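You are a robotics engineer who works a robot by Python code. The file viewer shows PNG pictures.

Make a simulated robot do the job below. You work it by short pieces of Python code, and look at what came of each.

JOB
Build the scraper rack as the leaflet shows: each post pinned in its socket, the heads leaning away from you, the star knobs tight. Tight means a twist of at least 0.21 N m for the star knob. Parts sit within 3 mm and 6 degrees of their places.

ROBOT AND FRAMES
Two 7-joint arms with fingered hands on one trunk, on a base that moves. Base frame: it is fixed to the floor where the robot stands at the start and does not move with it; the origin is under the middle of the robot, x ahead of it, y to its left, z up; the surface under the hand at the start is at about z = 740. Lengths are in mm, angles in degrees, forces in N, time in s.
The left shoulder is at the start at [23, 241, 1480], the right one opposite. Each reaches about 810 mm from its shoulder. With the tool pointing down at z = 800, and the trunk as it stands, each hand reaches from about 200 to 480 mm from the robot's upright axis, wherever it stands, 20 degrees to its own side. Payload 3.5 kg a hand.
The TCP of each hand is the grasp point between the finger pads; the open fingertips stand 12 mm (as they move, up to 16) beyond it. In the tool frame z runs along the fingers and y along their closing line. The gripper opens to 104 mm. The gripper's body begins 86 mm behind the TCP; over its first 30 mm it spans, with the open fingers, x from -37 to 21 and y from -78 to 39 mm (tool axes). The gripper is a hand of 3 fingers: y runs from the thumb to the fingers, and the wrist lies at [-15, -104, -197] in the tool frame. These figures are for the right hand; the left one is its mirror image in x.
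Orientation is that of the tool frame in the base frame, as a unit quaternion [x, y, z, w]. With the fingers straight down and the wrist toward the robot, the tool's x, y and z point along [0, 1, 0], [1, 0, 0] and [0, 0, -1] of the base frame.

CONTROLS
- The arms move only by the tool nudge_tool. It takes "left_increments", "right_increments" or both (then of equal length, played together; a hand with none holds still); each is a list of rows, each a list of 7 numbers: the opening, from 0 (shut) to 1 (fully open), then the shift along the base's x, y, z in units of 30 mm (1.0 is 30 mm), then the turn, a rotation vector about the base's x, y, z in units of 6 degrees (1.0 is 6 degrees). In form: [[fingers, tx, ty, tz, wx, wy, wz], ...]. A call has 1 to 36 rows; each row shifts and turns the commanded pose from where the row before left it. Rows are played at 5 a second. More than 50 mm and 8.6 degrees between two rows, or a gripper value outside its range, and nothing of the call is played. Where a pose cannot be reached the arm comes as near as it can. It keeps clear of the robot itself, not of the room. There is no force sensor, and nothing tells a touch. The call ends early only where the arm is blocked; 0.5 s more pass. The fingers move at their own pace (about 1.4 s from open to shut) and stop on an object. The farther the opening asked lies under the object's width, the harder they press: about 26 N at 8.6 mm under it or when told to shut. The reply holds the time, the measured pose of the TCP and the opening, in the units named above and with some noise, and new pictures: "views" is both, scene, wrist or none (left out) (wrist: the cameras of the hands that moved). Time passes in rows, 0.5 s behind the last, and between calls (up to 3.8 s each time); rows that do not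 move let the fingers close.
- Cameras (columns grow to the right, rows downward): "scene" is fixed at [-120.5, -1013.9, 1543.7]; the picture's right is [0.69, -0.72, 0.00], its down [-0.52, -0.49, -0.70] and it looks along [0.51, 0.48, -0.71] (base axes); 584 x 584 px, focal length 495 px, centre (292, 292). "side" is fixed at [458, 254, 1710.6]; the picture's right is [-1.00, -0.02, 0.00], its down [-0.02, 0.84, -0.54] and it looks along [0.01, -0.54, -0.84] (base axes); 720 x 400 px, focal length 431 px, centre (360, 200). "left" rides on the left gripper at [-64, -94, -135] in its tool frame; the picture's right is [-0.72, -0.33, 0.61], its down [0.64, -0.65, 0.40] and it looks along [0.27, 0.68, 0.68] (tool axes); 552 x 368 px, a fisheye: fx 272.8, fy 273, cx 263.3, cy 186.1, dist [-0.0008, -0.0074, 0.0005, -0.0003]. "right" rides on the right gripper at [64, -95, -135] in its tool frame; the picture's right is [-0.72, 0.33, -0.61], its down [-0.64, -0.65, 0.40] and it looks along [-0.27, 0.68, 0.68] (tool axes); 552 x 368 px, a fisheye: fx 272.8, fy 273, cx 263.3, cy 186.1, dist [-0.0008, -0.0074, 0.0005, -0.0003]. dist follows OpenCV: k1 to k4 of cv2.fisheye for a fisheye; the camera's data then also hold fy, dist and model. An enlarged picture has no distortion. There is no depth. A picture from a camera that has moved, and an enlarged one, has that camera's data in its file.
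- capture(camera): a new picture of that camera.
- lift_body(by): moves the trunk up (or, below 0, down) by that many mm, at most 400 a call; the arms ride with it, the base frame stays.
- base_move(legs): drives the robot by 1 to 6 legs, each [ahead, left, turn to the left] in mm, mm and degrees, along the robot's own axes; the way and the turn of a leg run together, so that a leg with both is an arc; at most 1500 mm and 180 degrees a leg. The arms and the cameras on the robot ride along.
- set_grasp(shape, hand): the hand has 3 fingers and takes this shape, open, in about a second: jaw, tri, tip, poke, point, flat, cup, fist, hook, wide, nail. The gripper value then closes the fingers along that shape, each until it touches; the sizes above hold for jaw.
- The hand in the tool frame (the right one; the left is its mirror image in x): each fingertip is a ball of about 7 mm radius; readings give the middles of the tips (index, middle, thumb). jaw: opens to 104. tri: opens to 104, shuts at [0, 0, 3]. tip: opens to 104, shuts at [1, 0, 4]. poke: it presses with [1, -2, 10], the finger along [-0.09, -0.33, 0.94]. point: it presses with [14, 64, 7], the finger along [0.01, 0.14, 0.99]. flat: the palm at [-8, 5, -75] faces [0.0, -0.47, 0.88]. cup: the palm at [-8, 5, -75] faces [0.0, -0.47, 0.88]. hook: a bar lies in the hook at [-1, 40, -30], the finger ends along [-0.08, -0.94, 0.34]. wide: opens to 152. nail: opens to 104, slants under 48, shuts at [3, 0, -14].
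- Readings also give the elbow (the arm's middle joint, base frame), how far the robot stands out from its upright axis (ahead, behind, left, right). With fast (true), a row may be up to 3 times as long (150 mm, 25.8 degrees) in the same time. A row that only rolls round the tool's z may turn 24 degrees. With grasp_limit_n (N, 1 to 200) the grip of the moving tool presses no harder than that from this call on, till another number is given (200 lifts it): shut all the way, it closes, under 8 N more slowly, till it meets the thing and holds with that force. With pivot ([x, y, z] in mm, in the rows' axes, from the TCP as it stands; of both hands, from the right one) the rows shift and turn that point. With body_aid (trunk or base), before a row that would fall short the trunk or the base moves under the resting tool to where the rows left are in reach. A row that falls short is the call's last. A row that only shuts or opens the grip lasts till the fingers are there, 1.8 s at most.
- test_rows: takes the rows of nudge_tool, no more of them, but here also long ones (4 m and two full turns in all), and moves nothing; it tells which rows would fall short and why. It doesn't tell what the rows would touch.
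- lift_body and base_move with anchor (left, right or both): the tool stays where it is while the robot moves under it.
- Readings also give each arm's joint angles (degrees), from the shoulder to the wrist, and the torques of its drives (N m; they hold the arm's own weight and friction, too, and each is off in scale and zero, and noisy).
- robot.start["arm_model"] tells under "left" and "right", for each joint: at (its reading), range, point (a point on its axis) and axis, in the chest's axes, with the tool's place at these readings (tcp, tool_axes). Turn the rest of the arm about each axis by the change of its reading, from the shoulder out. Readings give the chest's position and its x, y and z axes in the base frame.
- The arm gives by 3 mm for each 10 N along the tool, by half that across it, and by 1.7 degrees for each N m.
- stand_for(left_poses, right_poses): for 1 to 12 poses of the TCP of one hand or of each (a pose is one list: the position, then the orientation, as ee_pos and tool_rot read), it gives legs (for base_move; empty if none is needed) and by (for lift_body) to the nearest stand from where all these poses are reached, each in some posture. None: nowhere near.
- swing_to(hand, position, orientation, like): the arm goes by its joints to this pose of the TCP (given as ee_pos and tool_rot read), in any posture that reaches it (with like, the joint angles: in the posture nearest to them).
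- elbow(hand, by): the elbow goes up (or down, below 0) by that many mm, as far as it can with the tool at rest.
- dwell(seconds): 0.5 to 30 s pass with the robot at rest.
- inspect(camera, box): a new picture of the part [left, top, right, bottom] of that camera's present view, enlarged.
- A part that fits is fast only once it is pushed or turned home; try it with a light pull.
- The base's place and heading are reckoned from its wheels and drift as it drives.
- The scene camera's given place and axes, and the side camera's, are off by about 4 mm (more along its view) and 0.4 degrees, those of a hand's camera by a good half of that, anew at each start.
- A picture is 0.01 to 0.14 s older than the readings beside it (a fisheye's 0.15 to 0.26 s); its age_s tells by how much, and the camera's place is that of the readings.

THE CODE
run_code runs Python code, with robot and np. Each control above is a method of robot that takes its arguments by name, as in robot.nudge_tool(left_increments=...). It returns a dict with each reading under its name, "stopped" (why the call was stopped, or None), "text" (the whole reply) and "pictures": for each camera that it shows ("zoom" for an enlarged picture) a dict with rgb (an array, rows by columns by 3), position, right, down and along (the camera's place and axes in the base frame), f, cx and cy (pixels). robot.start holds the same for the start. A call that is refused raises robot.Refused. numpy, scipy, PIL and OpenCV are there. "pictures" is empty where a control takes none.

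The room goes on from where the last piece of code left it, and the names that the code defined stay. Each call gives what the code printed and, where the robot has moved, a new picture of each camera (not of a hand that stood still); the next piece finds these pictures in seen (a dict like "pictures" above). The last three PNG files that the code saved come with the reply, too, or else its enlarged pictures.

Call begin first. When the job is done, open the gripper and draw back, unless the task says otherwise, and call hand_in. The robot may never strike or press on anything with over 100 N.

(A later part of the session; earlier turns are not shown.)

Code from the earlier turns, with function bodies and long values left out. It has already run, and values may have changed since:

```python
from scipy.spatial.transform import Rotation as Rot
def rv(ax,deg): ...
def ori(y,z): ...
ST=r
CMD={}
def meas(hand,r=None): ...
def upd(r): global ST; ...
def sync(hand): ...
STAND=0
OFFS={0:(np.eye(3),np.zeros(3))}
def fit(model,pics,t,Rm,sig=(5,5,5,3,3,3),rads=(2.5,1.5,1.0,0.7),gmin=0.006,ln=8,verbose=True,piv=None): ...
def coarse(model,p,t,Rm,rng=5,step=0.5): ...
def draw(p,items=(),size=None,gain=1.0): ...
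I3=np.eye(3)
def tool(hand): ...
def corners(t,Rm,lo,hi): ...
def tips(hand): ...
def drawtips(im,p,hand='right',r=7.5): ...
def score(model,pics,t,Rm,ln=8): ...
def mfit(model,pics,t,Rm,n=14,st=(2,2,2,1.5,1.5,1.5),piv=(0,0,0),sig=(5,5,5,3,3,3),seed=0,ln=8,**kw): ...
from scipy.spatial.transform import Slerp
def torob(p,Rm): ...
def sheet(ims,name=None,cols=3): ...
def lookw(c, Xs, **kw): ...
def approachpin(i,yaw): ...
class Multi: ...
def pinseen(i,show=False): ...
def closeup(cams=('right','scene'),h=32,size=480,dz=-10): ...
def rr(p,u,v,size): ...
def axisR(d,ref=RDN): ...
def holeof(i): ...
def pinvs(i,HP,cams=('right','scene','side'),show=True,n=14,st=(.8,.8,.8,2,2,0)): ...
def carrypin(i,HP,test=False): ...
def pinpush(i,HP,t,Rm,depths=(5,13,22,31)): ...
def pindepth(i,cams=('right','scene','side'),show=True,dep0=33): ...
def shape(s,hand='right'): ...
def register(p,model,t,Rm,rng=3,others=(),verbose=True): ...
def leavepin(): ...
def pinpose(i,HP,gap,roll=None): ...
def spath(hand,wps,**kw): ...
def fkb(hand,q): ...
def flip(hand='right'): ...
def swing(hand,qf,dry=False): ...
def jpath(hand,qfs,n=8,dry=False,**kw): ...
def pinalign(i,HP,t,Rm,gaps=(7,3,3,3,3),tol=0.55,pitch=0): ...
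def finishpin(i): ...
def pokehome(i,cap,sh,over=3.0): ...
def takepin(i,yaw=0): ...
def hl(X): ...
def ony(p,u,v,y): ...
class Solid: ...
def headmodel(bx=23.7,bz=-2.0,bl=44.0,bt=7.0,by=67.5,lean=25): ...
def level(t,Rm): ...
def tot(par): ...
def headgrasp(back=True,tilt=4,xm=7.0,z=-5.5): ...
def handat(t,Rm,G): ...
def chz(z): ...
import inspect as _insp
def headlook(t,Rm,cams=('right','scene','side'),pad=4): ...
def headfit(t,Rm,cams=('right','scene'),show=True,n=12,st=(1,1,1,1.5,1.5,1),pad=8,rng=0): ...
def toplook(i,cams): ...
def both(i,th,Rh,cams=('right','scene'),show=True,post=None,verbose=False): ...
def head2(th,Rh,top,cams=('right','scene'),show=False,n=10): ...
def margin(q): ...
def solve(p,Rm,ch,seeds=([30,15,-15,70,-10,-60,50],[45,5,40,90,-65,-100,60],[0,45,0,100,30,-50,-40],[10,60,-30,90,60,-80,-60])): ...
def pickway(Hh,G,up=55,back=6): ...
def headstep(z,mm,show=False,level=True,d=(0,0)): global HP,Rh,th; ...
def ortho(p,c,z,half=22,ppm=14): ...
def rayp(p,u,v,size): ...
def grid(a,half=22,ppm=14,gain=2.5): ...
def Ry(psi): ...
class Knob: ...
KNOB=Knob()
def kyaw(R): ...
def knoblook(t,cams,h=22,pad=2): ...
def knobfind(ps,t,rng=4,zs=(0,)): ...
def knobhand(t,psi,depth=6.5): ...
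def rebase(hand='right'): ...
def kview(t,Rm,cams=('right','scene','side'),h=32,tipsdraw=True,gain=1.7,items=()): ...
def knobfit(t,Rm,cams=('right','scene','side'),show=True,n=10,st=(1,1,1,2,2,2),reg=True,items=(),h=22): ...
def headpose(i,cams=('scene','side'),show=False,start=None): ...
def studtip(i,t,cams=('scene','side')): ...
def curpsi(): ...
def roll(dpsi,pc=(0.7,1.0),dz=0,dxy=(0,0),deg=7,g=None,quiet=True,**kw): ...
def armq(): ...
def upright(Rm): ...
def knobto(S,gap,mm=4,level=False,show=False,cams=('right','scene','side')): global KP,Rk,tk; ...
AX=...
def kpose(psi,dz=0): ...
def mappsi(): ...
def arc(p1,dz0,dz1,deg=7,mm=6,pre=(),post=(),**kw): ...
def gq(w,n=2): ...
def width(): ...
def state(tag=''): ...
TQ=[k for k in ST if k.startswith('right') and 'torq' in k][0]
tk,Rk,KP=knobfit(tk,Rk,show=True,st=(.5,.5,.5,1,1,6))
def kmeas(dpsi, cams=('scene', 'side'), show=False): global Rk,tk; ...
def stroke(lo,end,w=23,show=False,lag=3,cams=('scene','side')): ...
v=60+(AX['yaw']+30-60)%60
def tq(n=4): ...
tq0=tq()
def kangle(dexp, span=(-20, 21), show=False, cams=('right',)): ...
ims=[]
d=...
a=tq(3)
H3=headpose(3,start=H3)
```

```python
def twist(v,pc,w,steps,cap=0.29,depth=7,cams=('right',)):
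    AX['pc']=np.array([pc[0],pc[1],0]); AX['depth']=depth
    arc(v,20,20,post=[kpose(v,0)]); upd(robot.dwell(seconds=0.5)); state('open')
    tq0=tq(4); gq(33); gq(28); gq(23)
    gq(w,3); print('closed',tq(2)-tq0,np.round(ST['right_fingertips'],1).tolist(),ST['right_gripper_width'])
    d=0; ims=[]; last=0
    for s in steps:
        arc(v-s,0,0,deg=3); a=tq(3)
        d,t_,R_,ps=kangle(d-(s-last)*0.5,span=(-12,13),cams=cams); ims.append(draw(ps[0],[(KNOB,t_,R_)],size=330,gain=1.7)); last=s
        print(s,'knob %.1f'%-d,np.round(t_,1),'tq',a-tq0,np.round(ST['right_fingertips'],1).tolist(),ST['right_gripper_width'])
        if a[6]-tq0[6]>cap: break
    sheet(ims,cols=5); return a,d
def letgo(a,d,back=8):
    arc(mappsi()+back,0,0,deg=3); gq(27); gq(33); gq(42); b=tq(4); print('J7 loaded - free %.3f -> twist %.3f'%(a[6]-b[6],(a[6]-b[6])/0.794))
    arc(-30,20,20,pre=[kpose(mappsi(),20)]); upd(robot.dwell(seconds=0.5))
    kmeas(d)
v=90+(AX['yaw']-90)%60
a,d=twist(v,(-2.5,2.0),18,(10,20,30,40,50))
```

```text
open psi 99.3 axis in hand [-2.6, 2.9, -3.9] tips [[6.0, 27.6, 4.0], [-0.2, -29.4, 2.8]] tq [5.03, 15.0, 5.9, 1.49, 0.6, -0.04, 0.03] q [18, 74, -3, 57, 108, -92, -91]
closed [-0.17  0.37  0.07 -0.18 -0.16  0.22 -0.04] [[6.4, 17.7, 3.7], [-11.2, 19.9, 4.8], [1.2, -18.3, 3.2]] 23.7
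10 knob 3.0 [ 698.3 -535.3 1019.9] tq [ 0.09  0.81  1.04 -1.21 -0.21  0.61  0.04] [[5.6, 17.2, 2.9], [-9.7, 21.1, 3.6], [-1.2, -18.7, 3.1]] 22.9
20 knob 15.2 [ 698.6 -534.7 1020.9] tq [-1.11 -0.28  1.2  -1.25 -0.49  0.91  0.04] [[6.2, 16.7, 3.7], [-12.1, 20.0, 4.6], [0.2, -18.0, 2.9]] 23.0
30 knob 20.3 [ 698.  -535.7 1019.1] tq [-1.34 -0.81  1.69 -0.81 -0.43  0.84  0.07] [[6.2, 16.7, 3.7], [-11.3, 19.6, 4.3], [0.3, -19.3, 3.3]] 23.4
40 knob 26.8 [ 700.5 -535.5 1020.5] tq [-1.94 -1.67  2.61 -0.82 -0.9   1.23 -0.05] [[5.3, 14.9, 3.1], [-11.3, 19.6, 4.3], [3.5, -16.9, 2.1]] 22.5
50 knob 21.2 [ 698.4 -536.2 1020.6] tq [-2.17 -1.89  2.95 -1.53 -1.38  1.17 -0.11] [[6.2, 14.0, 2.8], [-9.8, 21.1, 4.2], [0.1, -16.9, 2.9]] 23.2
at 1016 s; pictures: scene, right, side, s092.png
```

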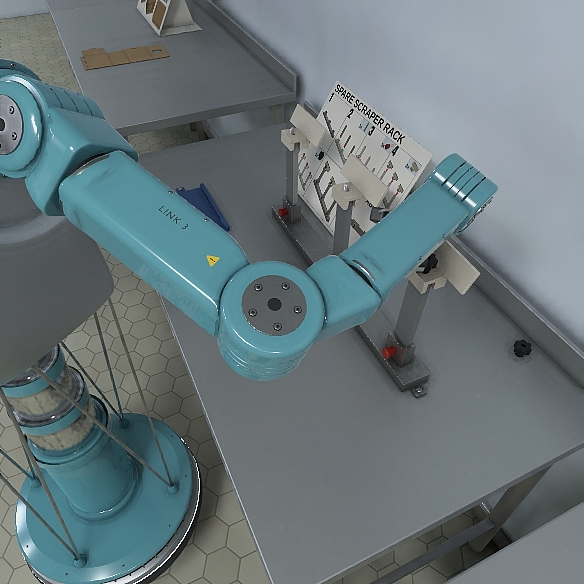

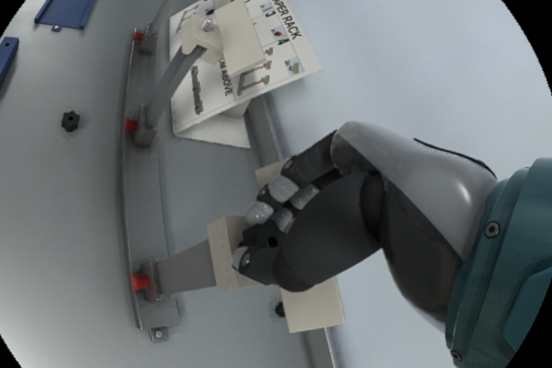

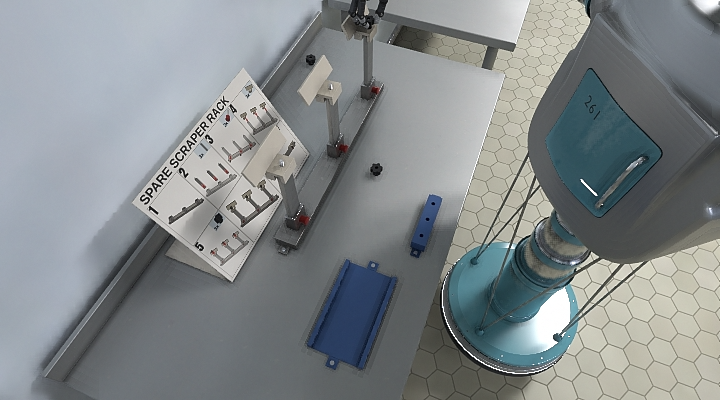

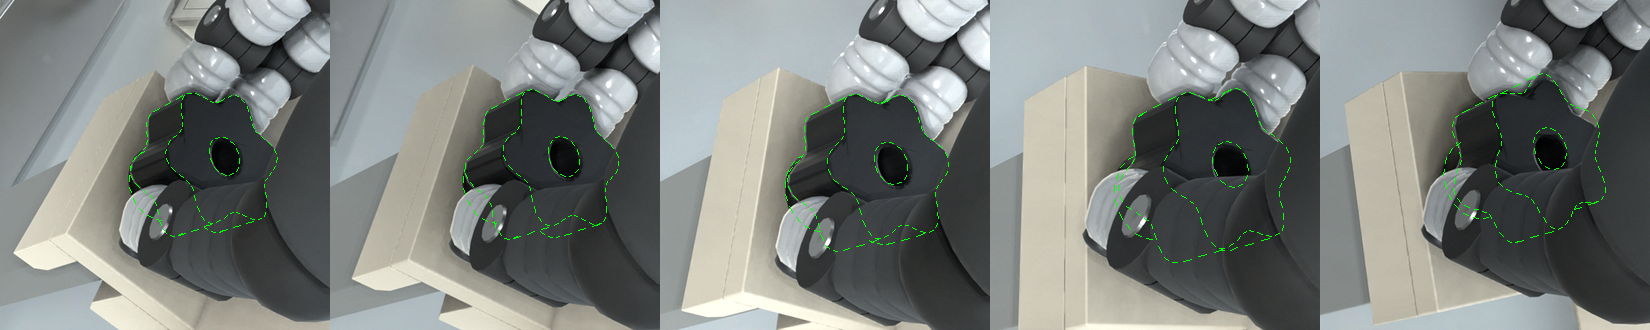

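```python
def jac(point):
    # rows: joints; tau = Jf.F + Jm.M for a force F (N) at 'point' and a moment M (N m) that the hand puts on the thing
    q=np.array(ST['right_joint angles'],float); p0,R0,_=fkb('right',q); pm,Rm=meas('right'); loc=Rm.T@(point-pm); J=[]
    for j in range(7):
        dq=np.zeros(7); dq[j]=0.05; p1,R1,_=fkb('right',q+dq)
        J.append(np.concatenate([((p1+R1@loc)-(p0+R0@loc))/1000,Rot.from_matrix(R1@R0.T).as_rotvec()])/np.radians(0.05))
    return np.array(J)
SIG=np.array([.45,.55,.35,.3,.08,.08,.018])
def wrench(dt,J=None,mxy=0.08,sig=SIG):
    if J is None: J=jac(torob([*AX['c'],AX['ztop']-7],I3)[0])
    A_=np.vstack([J/sig[:,None],np.diag([1/30,1/30,1/30,1/mxy,1/mxy,1/3])]); b=np.concatenate([dt/sig,np.zeros(6)])
    C=np.linalg.inv(A_.T@A_); x=C@A_.T@b
    print('F',x[:3],'M',x[3:5],'clockwise twist %.3f +- %.3f'%(-x[5],np.sqrt(C[5,5])),'res',(dt-J@x)/sig); return x
a=tq(4); gq(26); gq(33); gq(42); b=tq(4); print(a-b); wrench(a-b)
arc(-30,20,20,pre=[kpose(mappsi(),20)]); upd(robot.dwell(seconds=0.5))
kmeas(-25,show=True)
H3=headpose(3,start=H3)
```

```text
[ 0.44  0.69  1.7  -1.74 -1.12  0.68 -0.1 ]
F [ 3.71 -4.73  1.52] M [ 0. -0.] clockwise twist 0.130 +- 0.051 res [-0.1  -0.05  0.07 -0.12  0.07  0.02 -0.01]
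knob [698.96, -531.76, 1019.06] lean [0.5, 0.1] yaw 13.1 step 26.3 total 1516 [101.0, 101.0]
head 3 [698.93, -531.23, 993.69] rot [0.01, 1.66, -0.62] [87.0, 89.0]
at 1027 s; pictures: scene, right, side, s093.png
```

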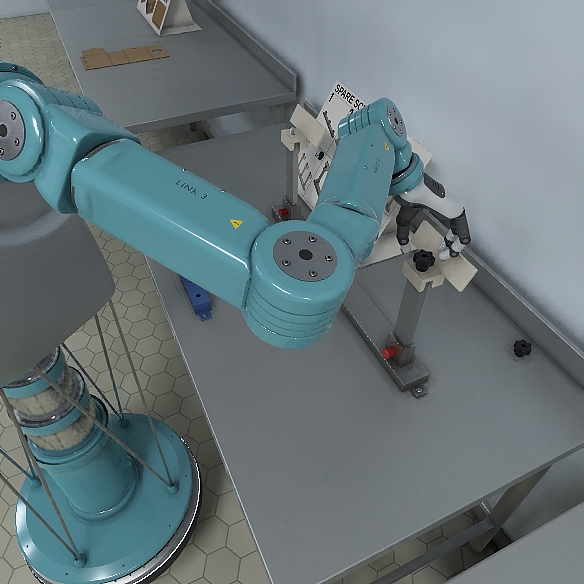

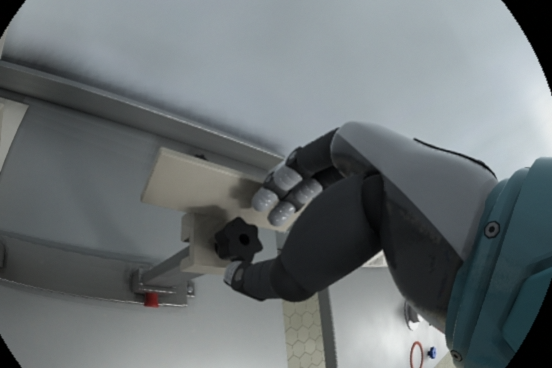

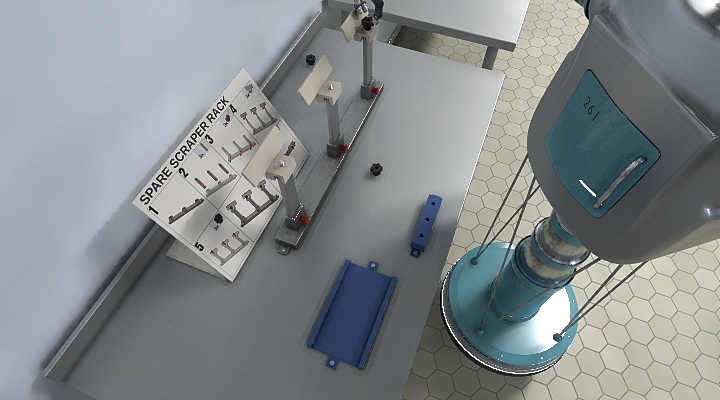

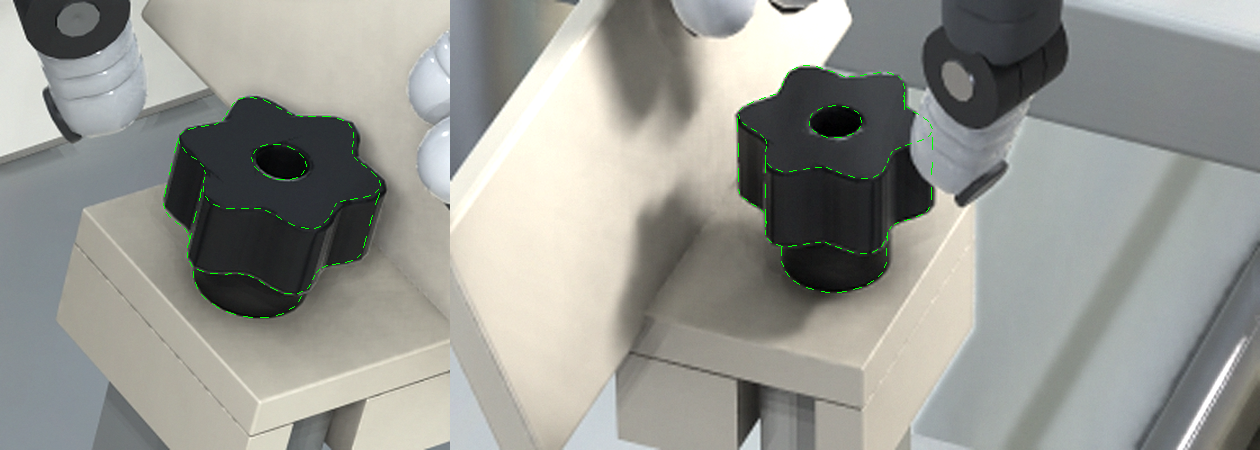

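```python
spath('right',[kpose(mappsi(),22)],quiet=True); upd(robot.elbow(hand='right',by=-50)); sync('right')
AX['c']=np.array([696.5,-532.2])
v=70+(AX['yaw']+30-70)%60
a,d=twist(v,(-0.8,0.0),16,(12,22,30,38,46),cap=0.27)
def finish(d):
    a=tq(5); gq(26); gq(33); gq(42); b=tq(5); print(a-b); x=wrench(a-b)
    arc(-30,20,20,pre=[kpose(mappsi(),20)]); upd(robot.dwell(seconds=0.5))
    kmeas(d); return x
x=finish(d)
```

```text
open psi 103.0 axis in hand [-1.1, -0.1, -2.0] tips [[6.3, 28.3, 4.6], [-0.6, -29.1, 2.6]] tq [5.62, 14.04, 5.52, 1.86, 0.6, -0.07, 0.02] q [26, 72, -7, 53, 104, -96, -94]
closed [ 0.36  0.05  0.38  0.03 -0.01  0.44 -0.07] [[6.1, 17.8, 4.0], [-11.3, 18.9, 4.2], [0.2, -20.2, 3.3]] 21.7
12 knob 0.5 [ 699.3 -532.3 1021. ] tq [ 0.33  1.68  1.28 -1.15 -0.18  0.99 -0.01] [[7.1, 17.2, 5.0], [-9.7, 21.1, 3.6], [-2.5, -20.2, 2.4]] 21.4
22 knob 5.8 [ 696.6 -532.5 1021. ] tq [-1.29  0.89  1.46 -1.24 -0.28  0.94  0.12] [[7.8, 17.0, 3.7], [-9.7, 21.1, 3.6], [0.5, -20.6, 2.9]] 21.3
30 knob 7.6 [ 698.4 -533.  1020.2] tq [-0.8   1.37  3.56 -1.54 -0.9   2.14 -0.15] [[6.3, 14.2, 2.8], [-11.0, 18.5, 4.0], [3.0, -18.1, 2.9]] 21.1
38 knob 10.3 [ 698.4 -533.4 1020. ] tq [-0.85  1.09  3.68 -1.99 -1.36  2.32 -0.27] [[6.7, 12.5, 2.9], [-9.8, 19.4, 4.3], [0.6, -19.0, 3.4]] 21.9
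46 knob 10.4 [ 698.1 -533.6 1021.1] tq [-1.06  0.4   4.07 -2.69 -1.75  2.49 -0.19] [[5.9, 12.7, 3.3], [-9.8, 19.4, 4.3], [0.8, -18.7, 3.5]] 21.2
[ 1.31  1.61  2.84 -2.31 -1.7   2.03 -0.25]
F [10.1  -5.15  0.91] M [-0.   -0.01] clockwise twist 0.182 +- 0.050 res [-0.69 -0.37  0.49  0.56 -0.12  0.09  0.01]
knob [699.12, -531.74, 1019.01] lean [0.9, 0.0] yaw 5.1 step 8.0 total 1524 [103.0, 101.0]
at 1070 s; pictures: scene, side, s094.png
```

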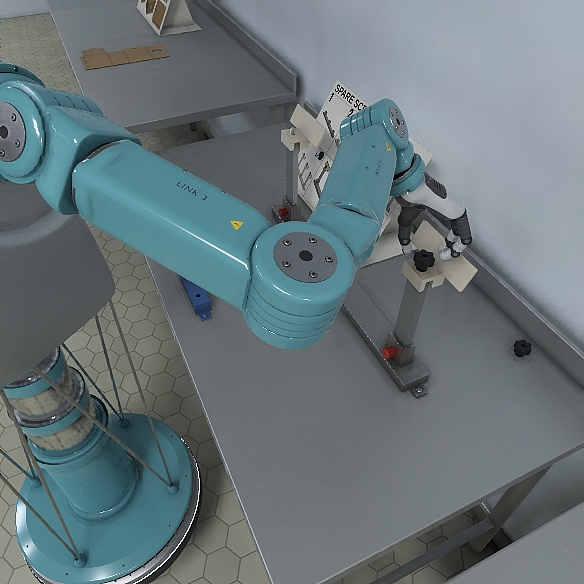

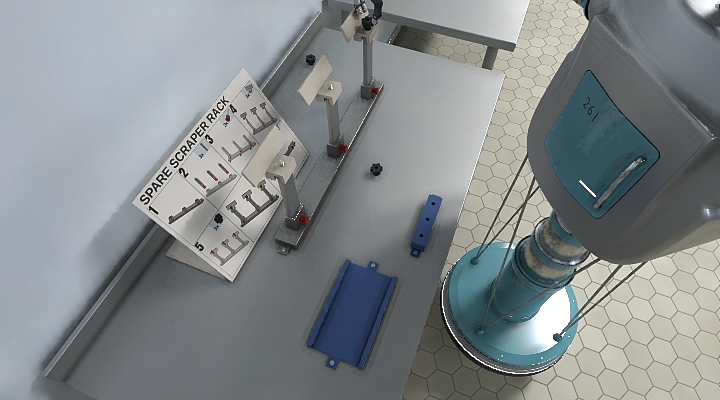

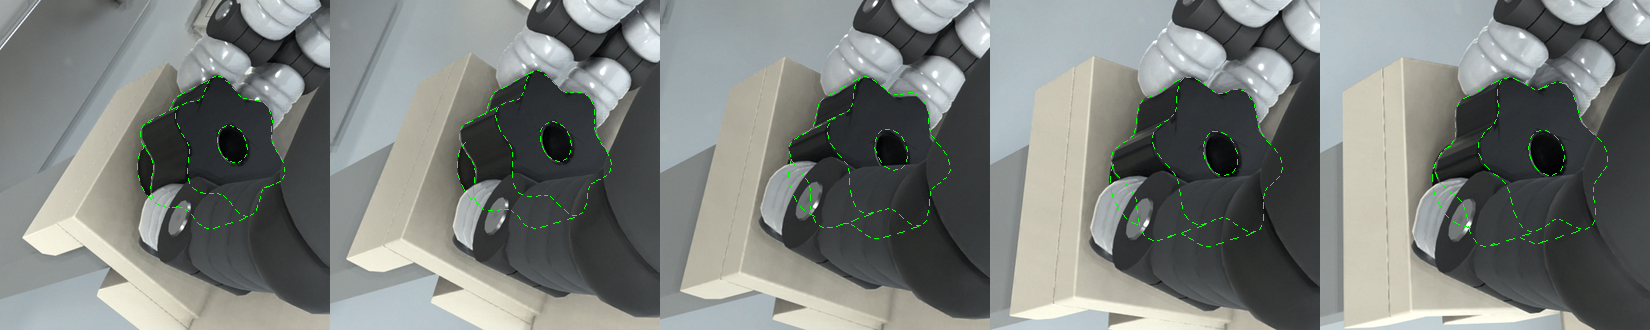

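```python
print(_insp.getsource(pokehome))
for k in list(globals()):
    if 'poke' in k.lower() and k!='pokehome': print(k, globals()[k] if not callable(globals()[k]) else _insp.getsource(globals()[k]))
armq()
```

```text
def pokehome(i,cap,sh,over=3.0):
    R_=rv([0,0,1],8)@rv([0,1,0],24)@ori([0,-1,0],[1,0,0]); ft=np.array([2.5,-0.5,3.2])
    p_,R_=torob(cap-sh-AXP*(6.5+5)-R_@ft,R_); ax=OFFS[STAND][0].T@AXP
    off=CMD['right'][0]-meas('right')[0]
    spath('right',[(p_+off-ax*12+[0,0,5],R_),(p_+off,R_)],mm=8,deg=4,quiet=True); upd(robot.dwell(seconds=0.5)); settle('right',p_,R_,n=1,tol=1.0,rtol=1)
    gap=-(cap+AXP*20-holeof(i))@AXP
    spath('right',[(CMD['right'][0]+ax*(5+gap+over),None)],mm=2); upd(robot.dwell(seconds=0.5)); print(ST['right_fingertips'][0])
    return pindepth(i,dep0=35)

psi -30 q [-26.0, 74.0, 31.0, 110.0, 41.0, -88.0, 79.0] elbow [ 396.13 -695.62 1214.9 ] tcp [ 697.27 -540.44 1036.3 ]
at 1070 s; pictures: none, as the robot has not moved
```

```python
FD=np.array([-0.09,-0.33,0.94]); FD/=np.linalg.norm(FD); FT=np.array([2.0,-0.2,3.4])
def pokeR(al,pitch=3): return rv([0,0,1],al-19.3)@rv([0,1,0],pitch)@ori([0,-1,0],[1,0,0])
def uv2(a): return np.array([np.cos(np.radians(a)),np.sin(np.radians(a)),0])
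def pokepose(tip,al,pitch=3):
    R_=pokeR(al,pitch); return torob(np.array(tip)-R_@FT,R_)
C=np.array([699.1,-531.7,1019.0]); thv=185+(AX['yaw']+30-185)%60; al=thv-180+30
tip=C+19.5*uv2(thv)-[0,0,6]
pa,Ra=pokepose(tip-70*uv2(al)+[0,0,10],al); print(thv,al,pa,Ra@FD)
p0,R0=CMD['right']
Rmid=Slerp([0,1],Rot.from_matrix(np.array([R0,Ra])))(0.5).as_matrix()
wps=[(p0+[-10,0,30],None),(p0+[-70,-30,30],None),([630,-600,1040],Rmid),(pa,Ra)]
ok=spath('right',wps+[pokepose(tip+15*uv2(al),al)],test=True)
if ok:
    spath('right',wps[:2],mm=12,quiet=True); shape('poke')
    spath('right',wps[2:],mm=12,deg=5); armq(); print(ST['right_fingertips'])
    tp,tR=tool('right'); ps=[lookw(c,corners(tp-[10,0,0],I3,[-70,-70,-40],[70,90,30])) for c in ('right','scene','side')]
    sheet([drawtips(draw(p,size=560 if p['cam']!='side' else 1000,gain=1.4),p,r=6.5) for p in ps],cols=2)
```

```text
215.143936834908 65.143936834908 [ 651.44 -617.91 1021.41] [ 0.42  0.9  -0.14]
18 every row is in reach
right p=[ 627.97 -571.9  1066.  ] w=0.2 q=[-33, 58, 51, 126, 37, -101, 68] tq=[1.38, 9.26, 6.26, 1.68, -0.36, 0.2, 0.0] zc=1291.3 | err=[ 0.2  -1.35  0.01] rot=[0.16, -0.01, 0.1]
[[0.9, 7.0, 4.7], [-9.4, -3.0, -42.3], [9.8, 1.1, -38.7]]
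right p=[ 651.18 -616.61 1021.  ] w=0.2 q=[-18, 6, 66, 100, 98, -34, 14] tq=[-1.16, 7.14, 3.49, 5.25, 0.47, 0.21, -0.04] zc=1292.0 | err=[-0.26  1.3  -0.41] rot=[0.17, -0.01, -0.17]
psi -44 q [-18.0, 6.0, 66.0, 100.0, 98.0, -34.0, 14.0] elbow [ 184.29 -564.26 1010.6 ] tcp [ 651.18 -616.61 1021.  ]
[[1.8, -0.2, 3.4], [-8.6, -3.0, -46.6], [6.1, -3.2, -41.0]]
at 1078 s; pictures: scene, right, side, s095.png
```

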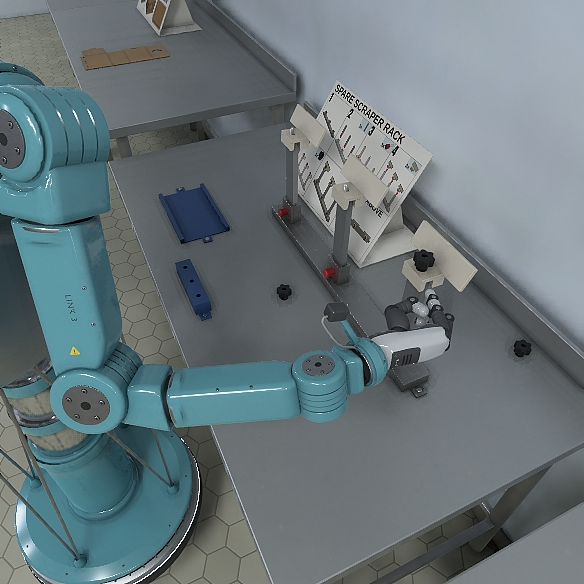

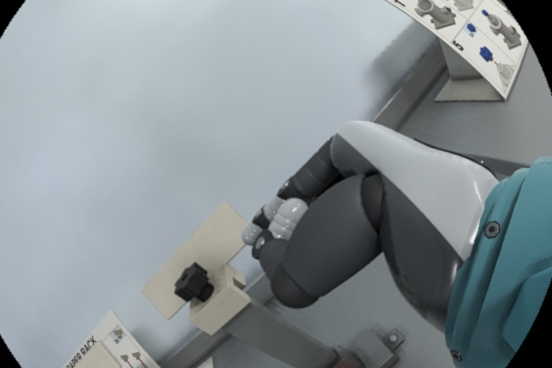

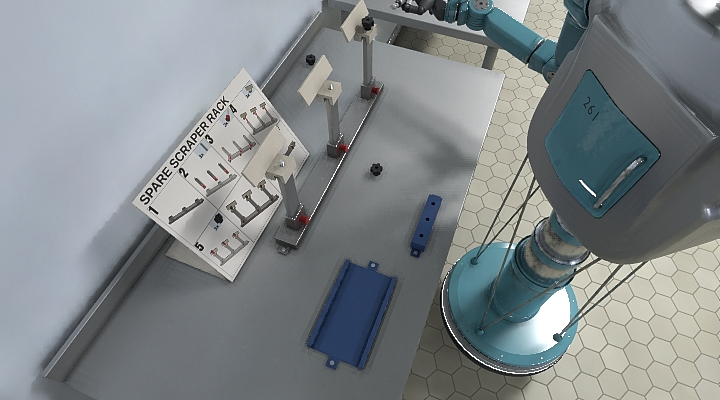

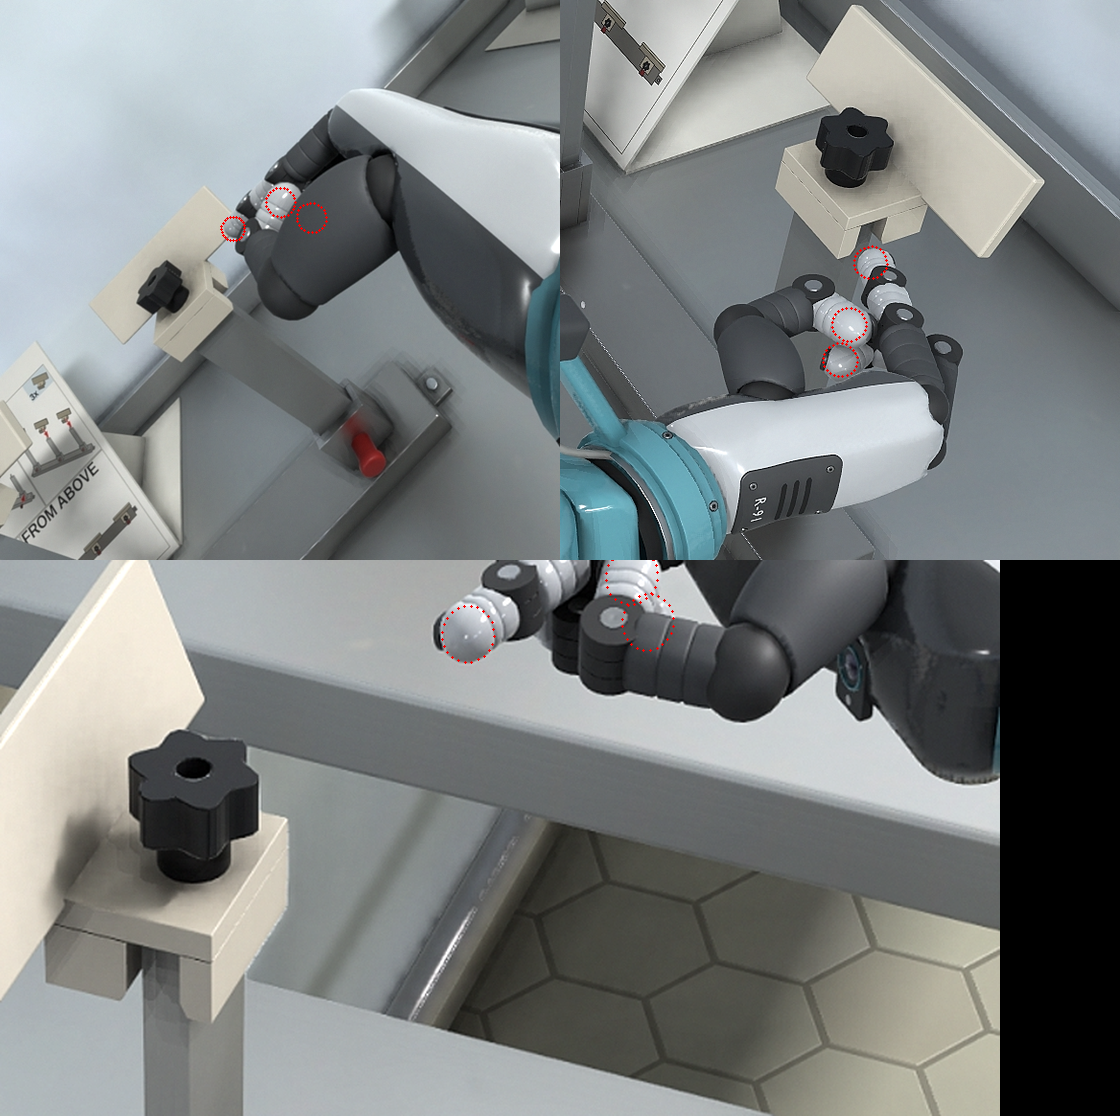

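```python
def tipforce(dt):
    tp=tips('right')[0]; J=jac(torob(tp,I3)[0])[:,:3]; s=np.array([.45,.55,.35,.3,.08,.08,.03])+0.05*np.abs(dt)
    A_=J/s[:,None]; F=np.linalg.lstsq(A_,dt/s,rcond=None)[0]; return OFFS[STAND][0]@F,(dt-J@F)/s
def kquick(cams=('scene','side')):
    global tk,Rk
    ps=knoblook(tk,cams,h=26); tk,Rk=mfit(KNOB,ps,tk,Rk,n=8,st=(1.2,1.2,.2,.2,.2,4),sig=(3,3,.5,1,1,8),piv=(0,0,-7),verbose=False); return ps
def pushstate(tq0,y0,n=3):
    a=tq(n); ps=kquick(); F,res=tipforce(a-tq0); r=tips('right')[0]-tk; Tw=-(r[0]*F[1]-r[1]*F[0])/1000
    print('knob',np.round(tk,1),'turned %.1f'%(-((kyaw(Rk)-y0+45)%60-45)),'| tip r %.1f at %.0f z %.1f'%(np.hypot(*r[:2]),np.degrees(np.arctan2(r[1],r[0]))%360,r[2]),'| F',np.round(F,1),'%.1f at %.0f'%(np.hypot(*F[:2]),np.degrees(np.arctan2(F[1],F[0]))),'| twist %.3f'%Tw,'res %.1f'%np.linalg.norm(res),'ft',ST['right_fingertips'][0])
    return F,Tw,ps
sync('right')
spath('right',[pokepose(tip+25*uv2(thv+15)+[0,0,2],al),pokepose(tip+7*uv2(thv),al)],mm=7,quiet=True); upd(robot.dwell(seconds=0.5))
y0=AX['yaw']; tq0=tq(4); F,Tw,ps=pushstate(tq0,y0)
spath('right',[pokepose(tip-0.5*uv2(thv),al)],mm=2,quiet=True); F,Tw,ps=pushstate(tq0,y0)
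for k in range(3):
    spath('right',[(CMD['right'][0]+2.0*uv2(al-5),None)],mm=1.5,quiet=True); F,Tw,ps=pushstate(tq0,y0)
    if np.linalg.norm(F)>15: break
sheet([drawtips(draw(p,[(KNOB,tk,Rk)],size=500 if p['cam']!='side' else 900,gain=1.6),p,r=6.5) for p in ps])
```

```text
knob [ 699.  -531.7 1018.9] turned -0.0 | tip r 27.4 at 219 z -6.5 | F [-0.2 -0.   0.1] 0.2 at -177 | twist 0.004 res 0.4 ft [1.8, -0.2, 3.4]
knob [ 699.6 -529.6 1019.1] turned -0.5 | tip r 26.1 at 226 z -7.8 | F [ 3.5  1.9 -0.3] 3.9 at 28 | twist -0.031 res 0.4 ft [1.1, 0.9, 2.9]
knob [ 699.9 -528.6 1019.3] turned 0.5 | tip r 23.8 at 230 z -7.9 | F [ 6.1  3.4 -1.2] 7.0 at 29 | twist -0.060 res 0.7 ft [1.5, 2.4, 4.2]
knob [ 699.8 -533.3 1018.9] turned -0.4 | tip r 24.8 at 189 z -4.7 | F [ 3.6  0.7 -0.5] 3.7 at 12 | twist 0.004 res 1.0 ft [2.4, -6.8, 0.8]
knob [ 700.  -533.1 1018.9] turned -0.7 | tip r 24.6 at 192 z -4.5 | F [15.7 -1.4 -1.9] 15.7 at -5 | twist -0.116 res 0.5 ft [2.8, -3.2, 1.0]
at 1096 s; pictures: scene, right, side, s096.png
```

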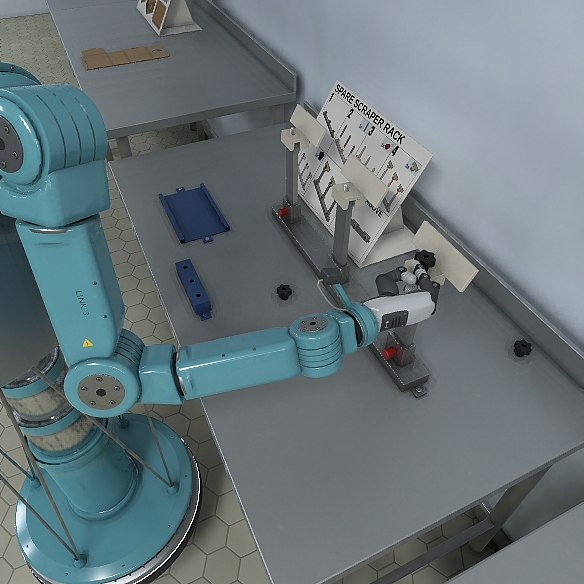

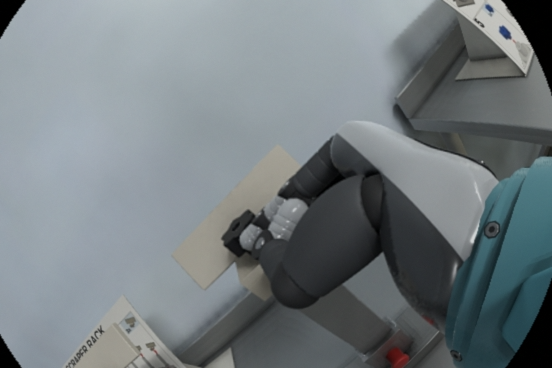

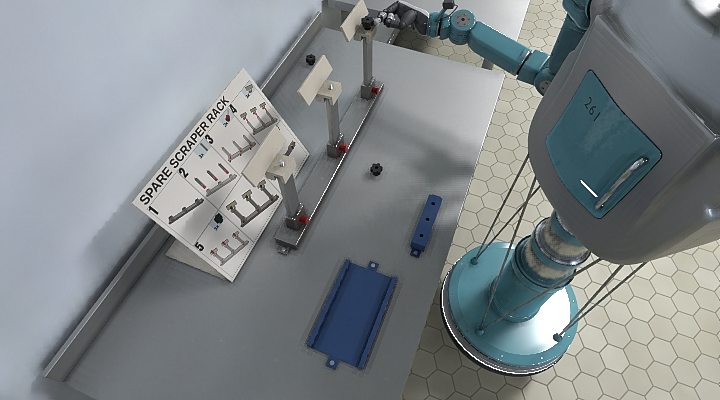

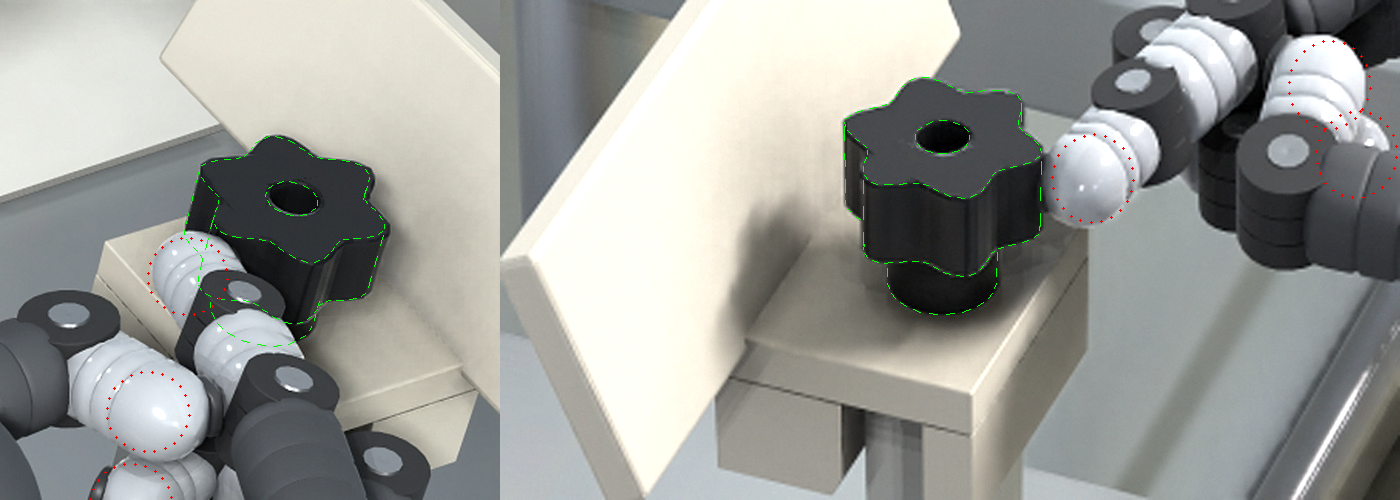

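```python
spath('right',[(CMD['right'][0]-14*uv2(25),None),(CMD['right'][0]-55*uv2(35)+[0,0,10],None)],mm=5,quiet=True)
upd(robot.dwell(seconds=0.5)); sync('right')
AX['c']=np.array([699.0,-531.8]); kmeas(0); AX['c']=np.array([697.5,-532.0])
AX['pc']=np.array([-1.5,0,0]); AX['depth']=7
p0,R0=CMD['right']; p1,R1=kpose(20,55)
Rmid=Slerp([0,1],Rot.from_matrix(np.array([R0,R1])))(0.5).as_matrix()
wps=[([620,-590,1060],Rmid),(p1+[-60,-20,0],R1)]
if spath('right',wps,test=True):
    spath('right',wps,mm=12,deg=5,quiet=True); shape('jaw'); gq(42,3)
    spath('right',[(p1,R1)],mm=12,quiet=True); armq()
```

```text
knob [699.08, -532.29, 1018.96] lean [0.3, -0.2] yaw 5.0 step 0.2 total 1524 [103.0, 104.0]
14 every row is in reach
right p=[ 637.49 -558.93 1070.8 ] w=94.0 q=[-46, 56, 66, 117, 67, -73, 13] tq=[0.66, 7.77, 6.9, 1.44, 0.02, 0.58, 0.01] zc=1291.3 | err=[-0.37  0.7  -0.1 ] rot=[-0.27, 0.25, 0.05]
[[6.3, 53.6, 4.2], [-10.6, 53.9, 3.4], [0.2, -57.0, 2.2]]
psi 20 q [-42.0, 68.0, 58.0, 105.0, 68.0, -67.0, 15.0] elbow [ 361.23 -714.56 1214.6 ] tcp [ 697.67 -539.   1070.8 ]
at 1110 s; pictures: scene, right, side, 2257_zoom.png, 2258_zoom.png
```

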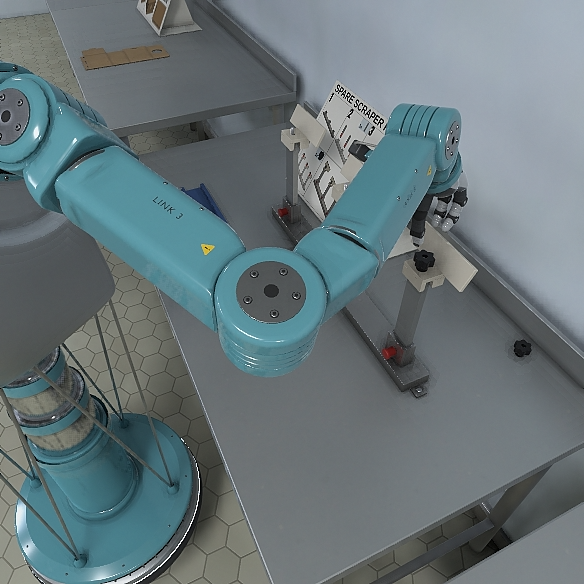

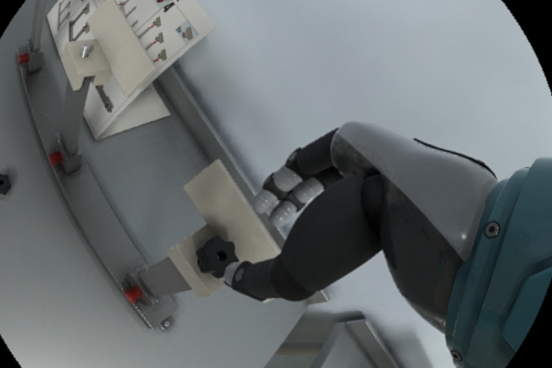

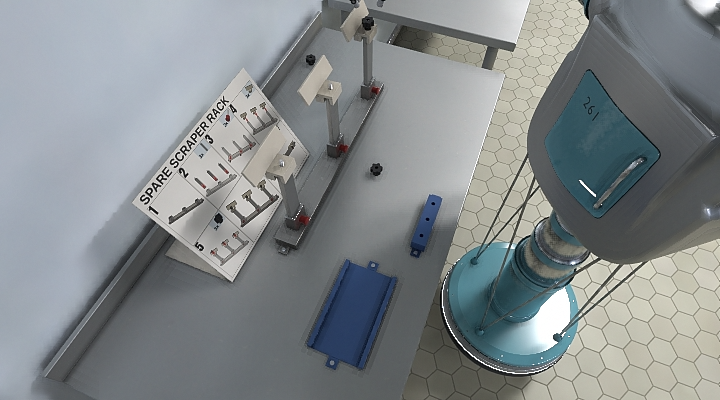

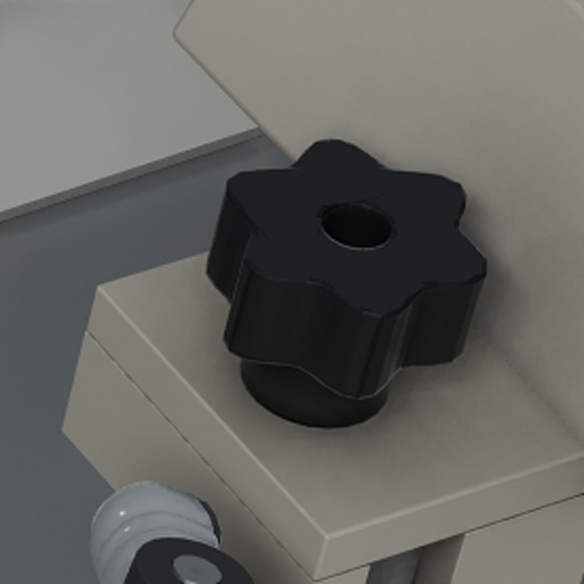

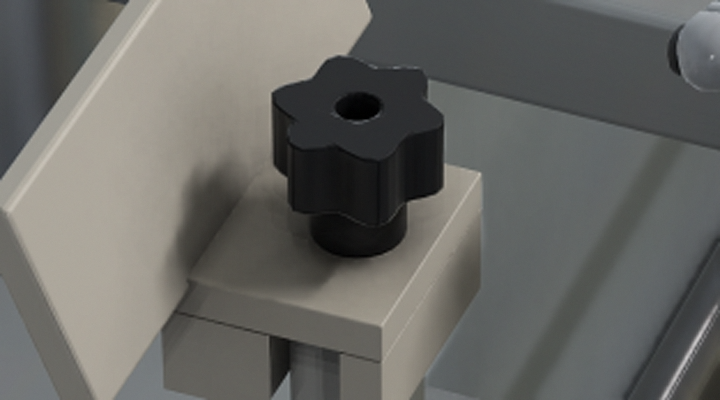

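```python
def twist2(v,pc,steps,w=0,depth=8,cap=0.36,n=2):
    AX['pc']=np.array([pc[0],pc[1],0]); AX['depth']=depth
    arc(v+3,22,22,post=[kpose(v+3,0)]); base={}
    for s in (0,)+tuple(steps):
        arc(v-s,0,0,deg=3); base[s]=tq(3)
    arc(v+3,0,0,deg=5); arc(v,0,0,deg=3); state('open')
    j7=np.mean([b[6] for b in base.values()])
    gq(33); gq(27); gq(22); gq(16); gq(w,4); d=0; last=0; ims=[]; best=0
    for s in (0,)+tuple(steps):
        if s: arc(v-s,0,0,deg=3)
        a=tq(n); dt=a-base[s]; dt[6]=a[6]-j7
        d,t_,R_,ps=kangle(d-(s-last)*0.4,span=(-9,10)); ims.append(draw(ps[0],[(KNOB,t_,R_)],size=300,gain=1.7)); last=s
        print(s,'knob %.1f'%-d,np.round(t_,1),np.round(ST['right_fingertips'],1).tolist(),ST['right_gripper_width'],'J7 %.3f'%dt[6],end=' '); x=wrench(dt)
        if -x[5]>cap or -x[5]<best-0.12: break
        best=max(best,-x[5])
    sheet(ims,cols=6); return d
upd(robot.elbow(hand='right',by=-45)); sync('right'); AX['c']=np.array([696.7,-532.0])
v=70+(AX['yaw']+30-70)%60
d=twist2(v,(-1.5,0),(8,16,23,30,37))
x=finish(d)
```

```text
open psi 95.0 axis in hand [-1.8, 1.0, -4.4] tips [[6.5, 27.7, 3.7], [-0.4, -28.9, 2.5]] tq [5.43, 14.32, 5.76, 1.1, 0.58, -0.09, 0.02] q [14, 75, -1, 60, 110, -88, -87]
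0 knob 0.4 [ 696.7 -530.9 1020.1] [[4.7, 18.1, 4.2], [-12.2, 18.9, 4.2], [-0.8, -18.9, 3.1]] 20.9 J7 -0.071 F [ 2.58  0.02 -0.14] M [ 0.02 -0.  ] clockwise twist 0.035 +- 0.049 res [-1.09  0.08  0.59 -0.3   0.25  0.06 -0.04]
8 knob 0.6 [ 698.3 -530.8 1020.2] [[6.0, 17.0, 3.3], [-11.0, 20.2, 4.0], [-0.9, -19.5, 2.8]] 20.7 J7 -0.011 F [ 2.56 -0.78  1.  ] M [0.04 0.  ] clockwise twist 0.100 +- 0.050 res [-0.13  0.14 -0.64 -1.58  0.73 -0.   -0.12]
16 knob 1.5 [ 697.7 -531.3 1020.4] [[6.9, 16.8, 4.4], [-11.0, 20.2, 4.0], [-1.8, -18.3, 3.0]] 20.7 J7 0.129 F [ 2.61 -0.31  0.64] M [0.03 0.  ] clockwise twist 0.268 +- 0.050 res [ 0.13  0.04 -0.37 -1.02  0.42 -0.01 -0.06]
23 knob 6.2 [ 698.6 -533.6 1021.5] [[6.9, 16.8, 4.4], [-11.0, 20.2, 4.0], [-0.4, -19.0, 2.6]] 20.9 J7 0.164 F [ 2.75 -1.25  0.64] M [ 0.03 -0.  ] clockwise twist 0.337 +- 0.050 res [-0.47 -0.78  0.62 -0.52  0.3   0.04 -0.06]
30 knob 3.4 [ 693.5 -530.5 1017.1] [[2.9, 5.7, 3.7], [-11.3, 9.8, 4.6], [11.2, 5.6, -3.1]] 3.3 J7 -0.321 F [  0.7  -15.48   2.38] M [0.02 0.  ] clockwise twist 0.090 +- 0.050 res [-0.17  0.06 -0.   -0.76  0.35  0.02 -0.05]
[-2.2  -0.29  0.58 -4.18 -2.62 -0.75 -0.27]
F [ -1.13 -14.47   1.25] M [0.01 0.  ] clockwise twist 0.055 +- 0.050 res [ 0.17 -0.14 -0.04 -0.46  0.17 -0.02 -0.03]
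knob [699.15, -531.68, 1018.97] lean [0.7, -0.1] yaw 58.9 step 6.1 total 1530 [102.0, 99.0]
at 1163 s; pictures: scene, right, side, s097.png
```

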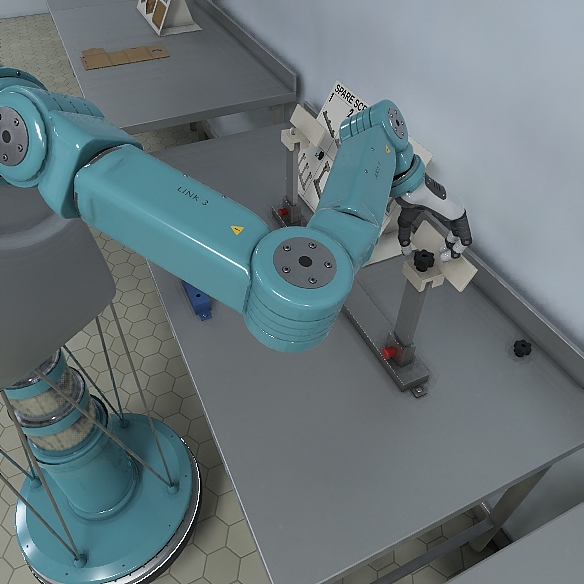

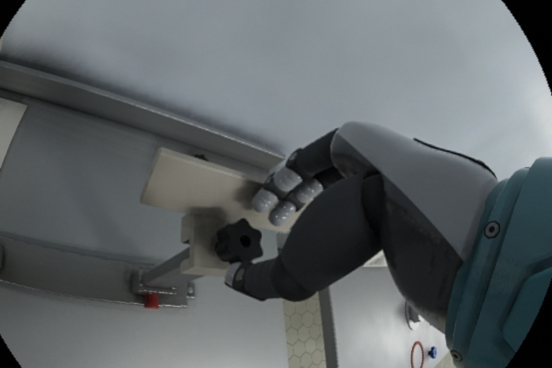

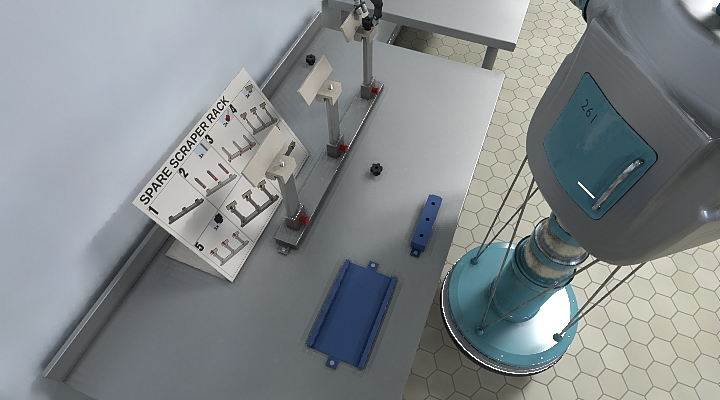

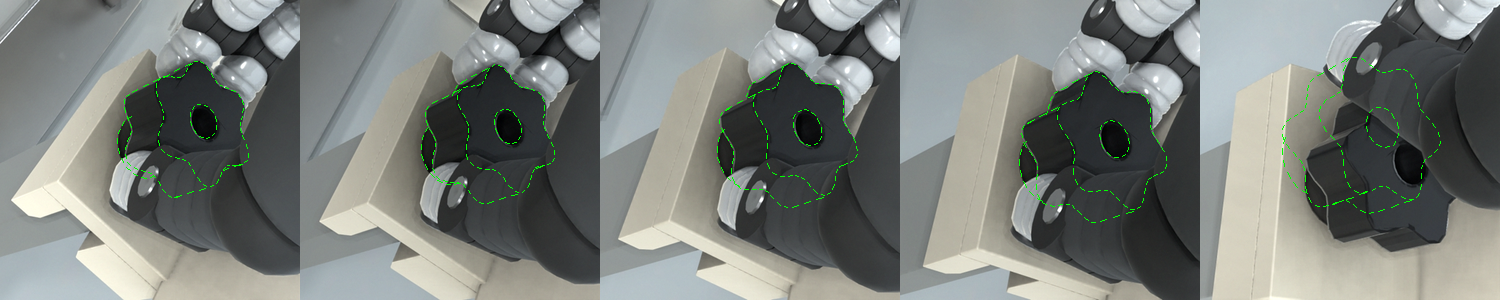

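```python
TIGHT={3:dict(yaw=AX['yaw']%60,z=AX['ztop'],total=AX['turned'])}
def setupright(goal,show=False):
    AX['c']=tk[:2].copy(); AX['pc']=np.array([-1.5,0,0]); AX['depth']=7
    v=60+(AX['yaw']+30-60)%60
    arc(v,22,22,post=[kpose(v,0)]); gq(33); gq(28); gq(24.5)
    AX['c']=np.array(goal,float); spath('right',[kpose(v,0)],mm=1.5,quiet=True); upd(robot.dwell(seconds=1)); state('held')
    gq(28,3); gq(33); gq(42); upd(robot.dwell(seconds=0.5))
    arc(-30,26,26,pre=[kpose(mappsi(),26)]); upd(robot.dwell(seconds=1))
    kmeas(0,show=show)
sync('right')
setupright([694.0,-532.6])
upd(robot.dwell(seconds=5)); kmeas(0,show=True)
H3=headpose(3,start=(H3[0]+[tk[0]-H3[0][0],0,0],H3[1]))
print(pindepth(3,cams=('scene','side'),dep0=35,show=False))
```

```text
held psi 88.9 axis in hand [-1.7, -1.4, -2.7] tips [[6.0, 20.2, 3.9], [0.8, -20.6, 2.7]] tq [4.67, 14.06, 6.33, -0.49, 0.58, 0.0, 0.03] q [-18, 89, 8, 65, 134, -71, -88]
knob [695.76, -531.9, 1019.71] lean [0.5, 0.5] yaw 55.5 step 3.4 total 1533 [58.0, 67.0]
knob [695.37, -532.25, 1019.45] lean [-1.1, 0.5] yaw 13.7 step -18.1 total 1515 [59.0, 66.0]
head 3 [698.27, -531.88, 993.75] rot [-0.38, 0.91, -0.79] [87.0, 89.0]
pin 3 knob face - hole [-0.78, -0.31, -0.71] axis [-0.2, 1.4] [45.36 47.83]
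(array([ 659.46, -532.99,  786.29]), 0)
at 1189 s; pictures: scene, right, side, s098.png
```

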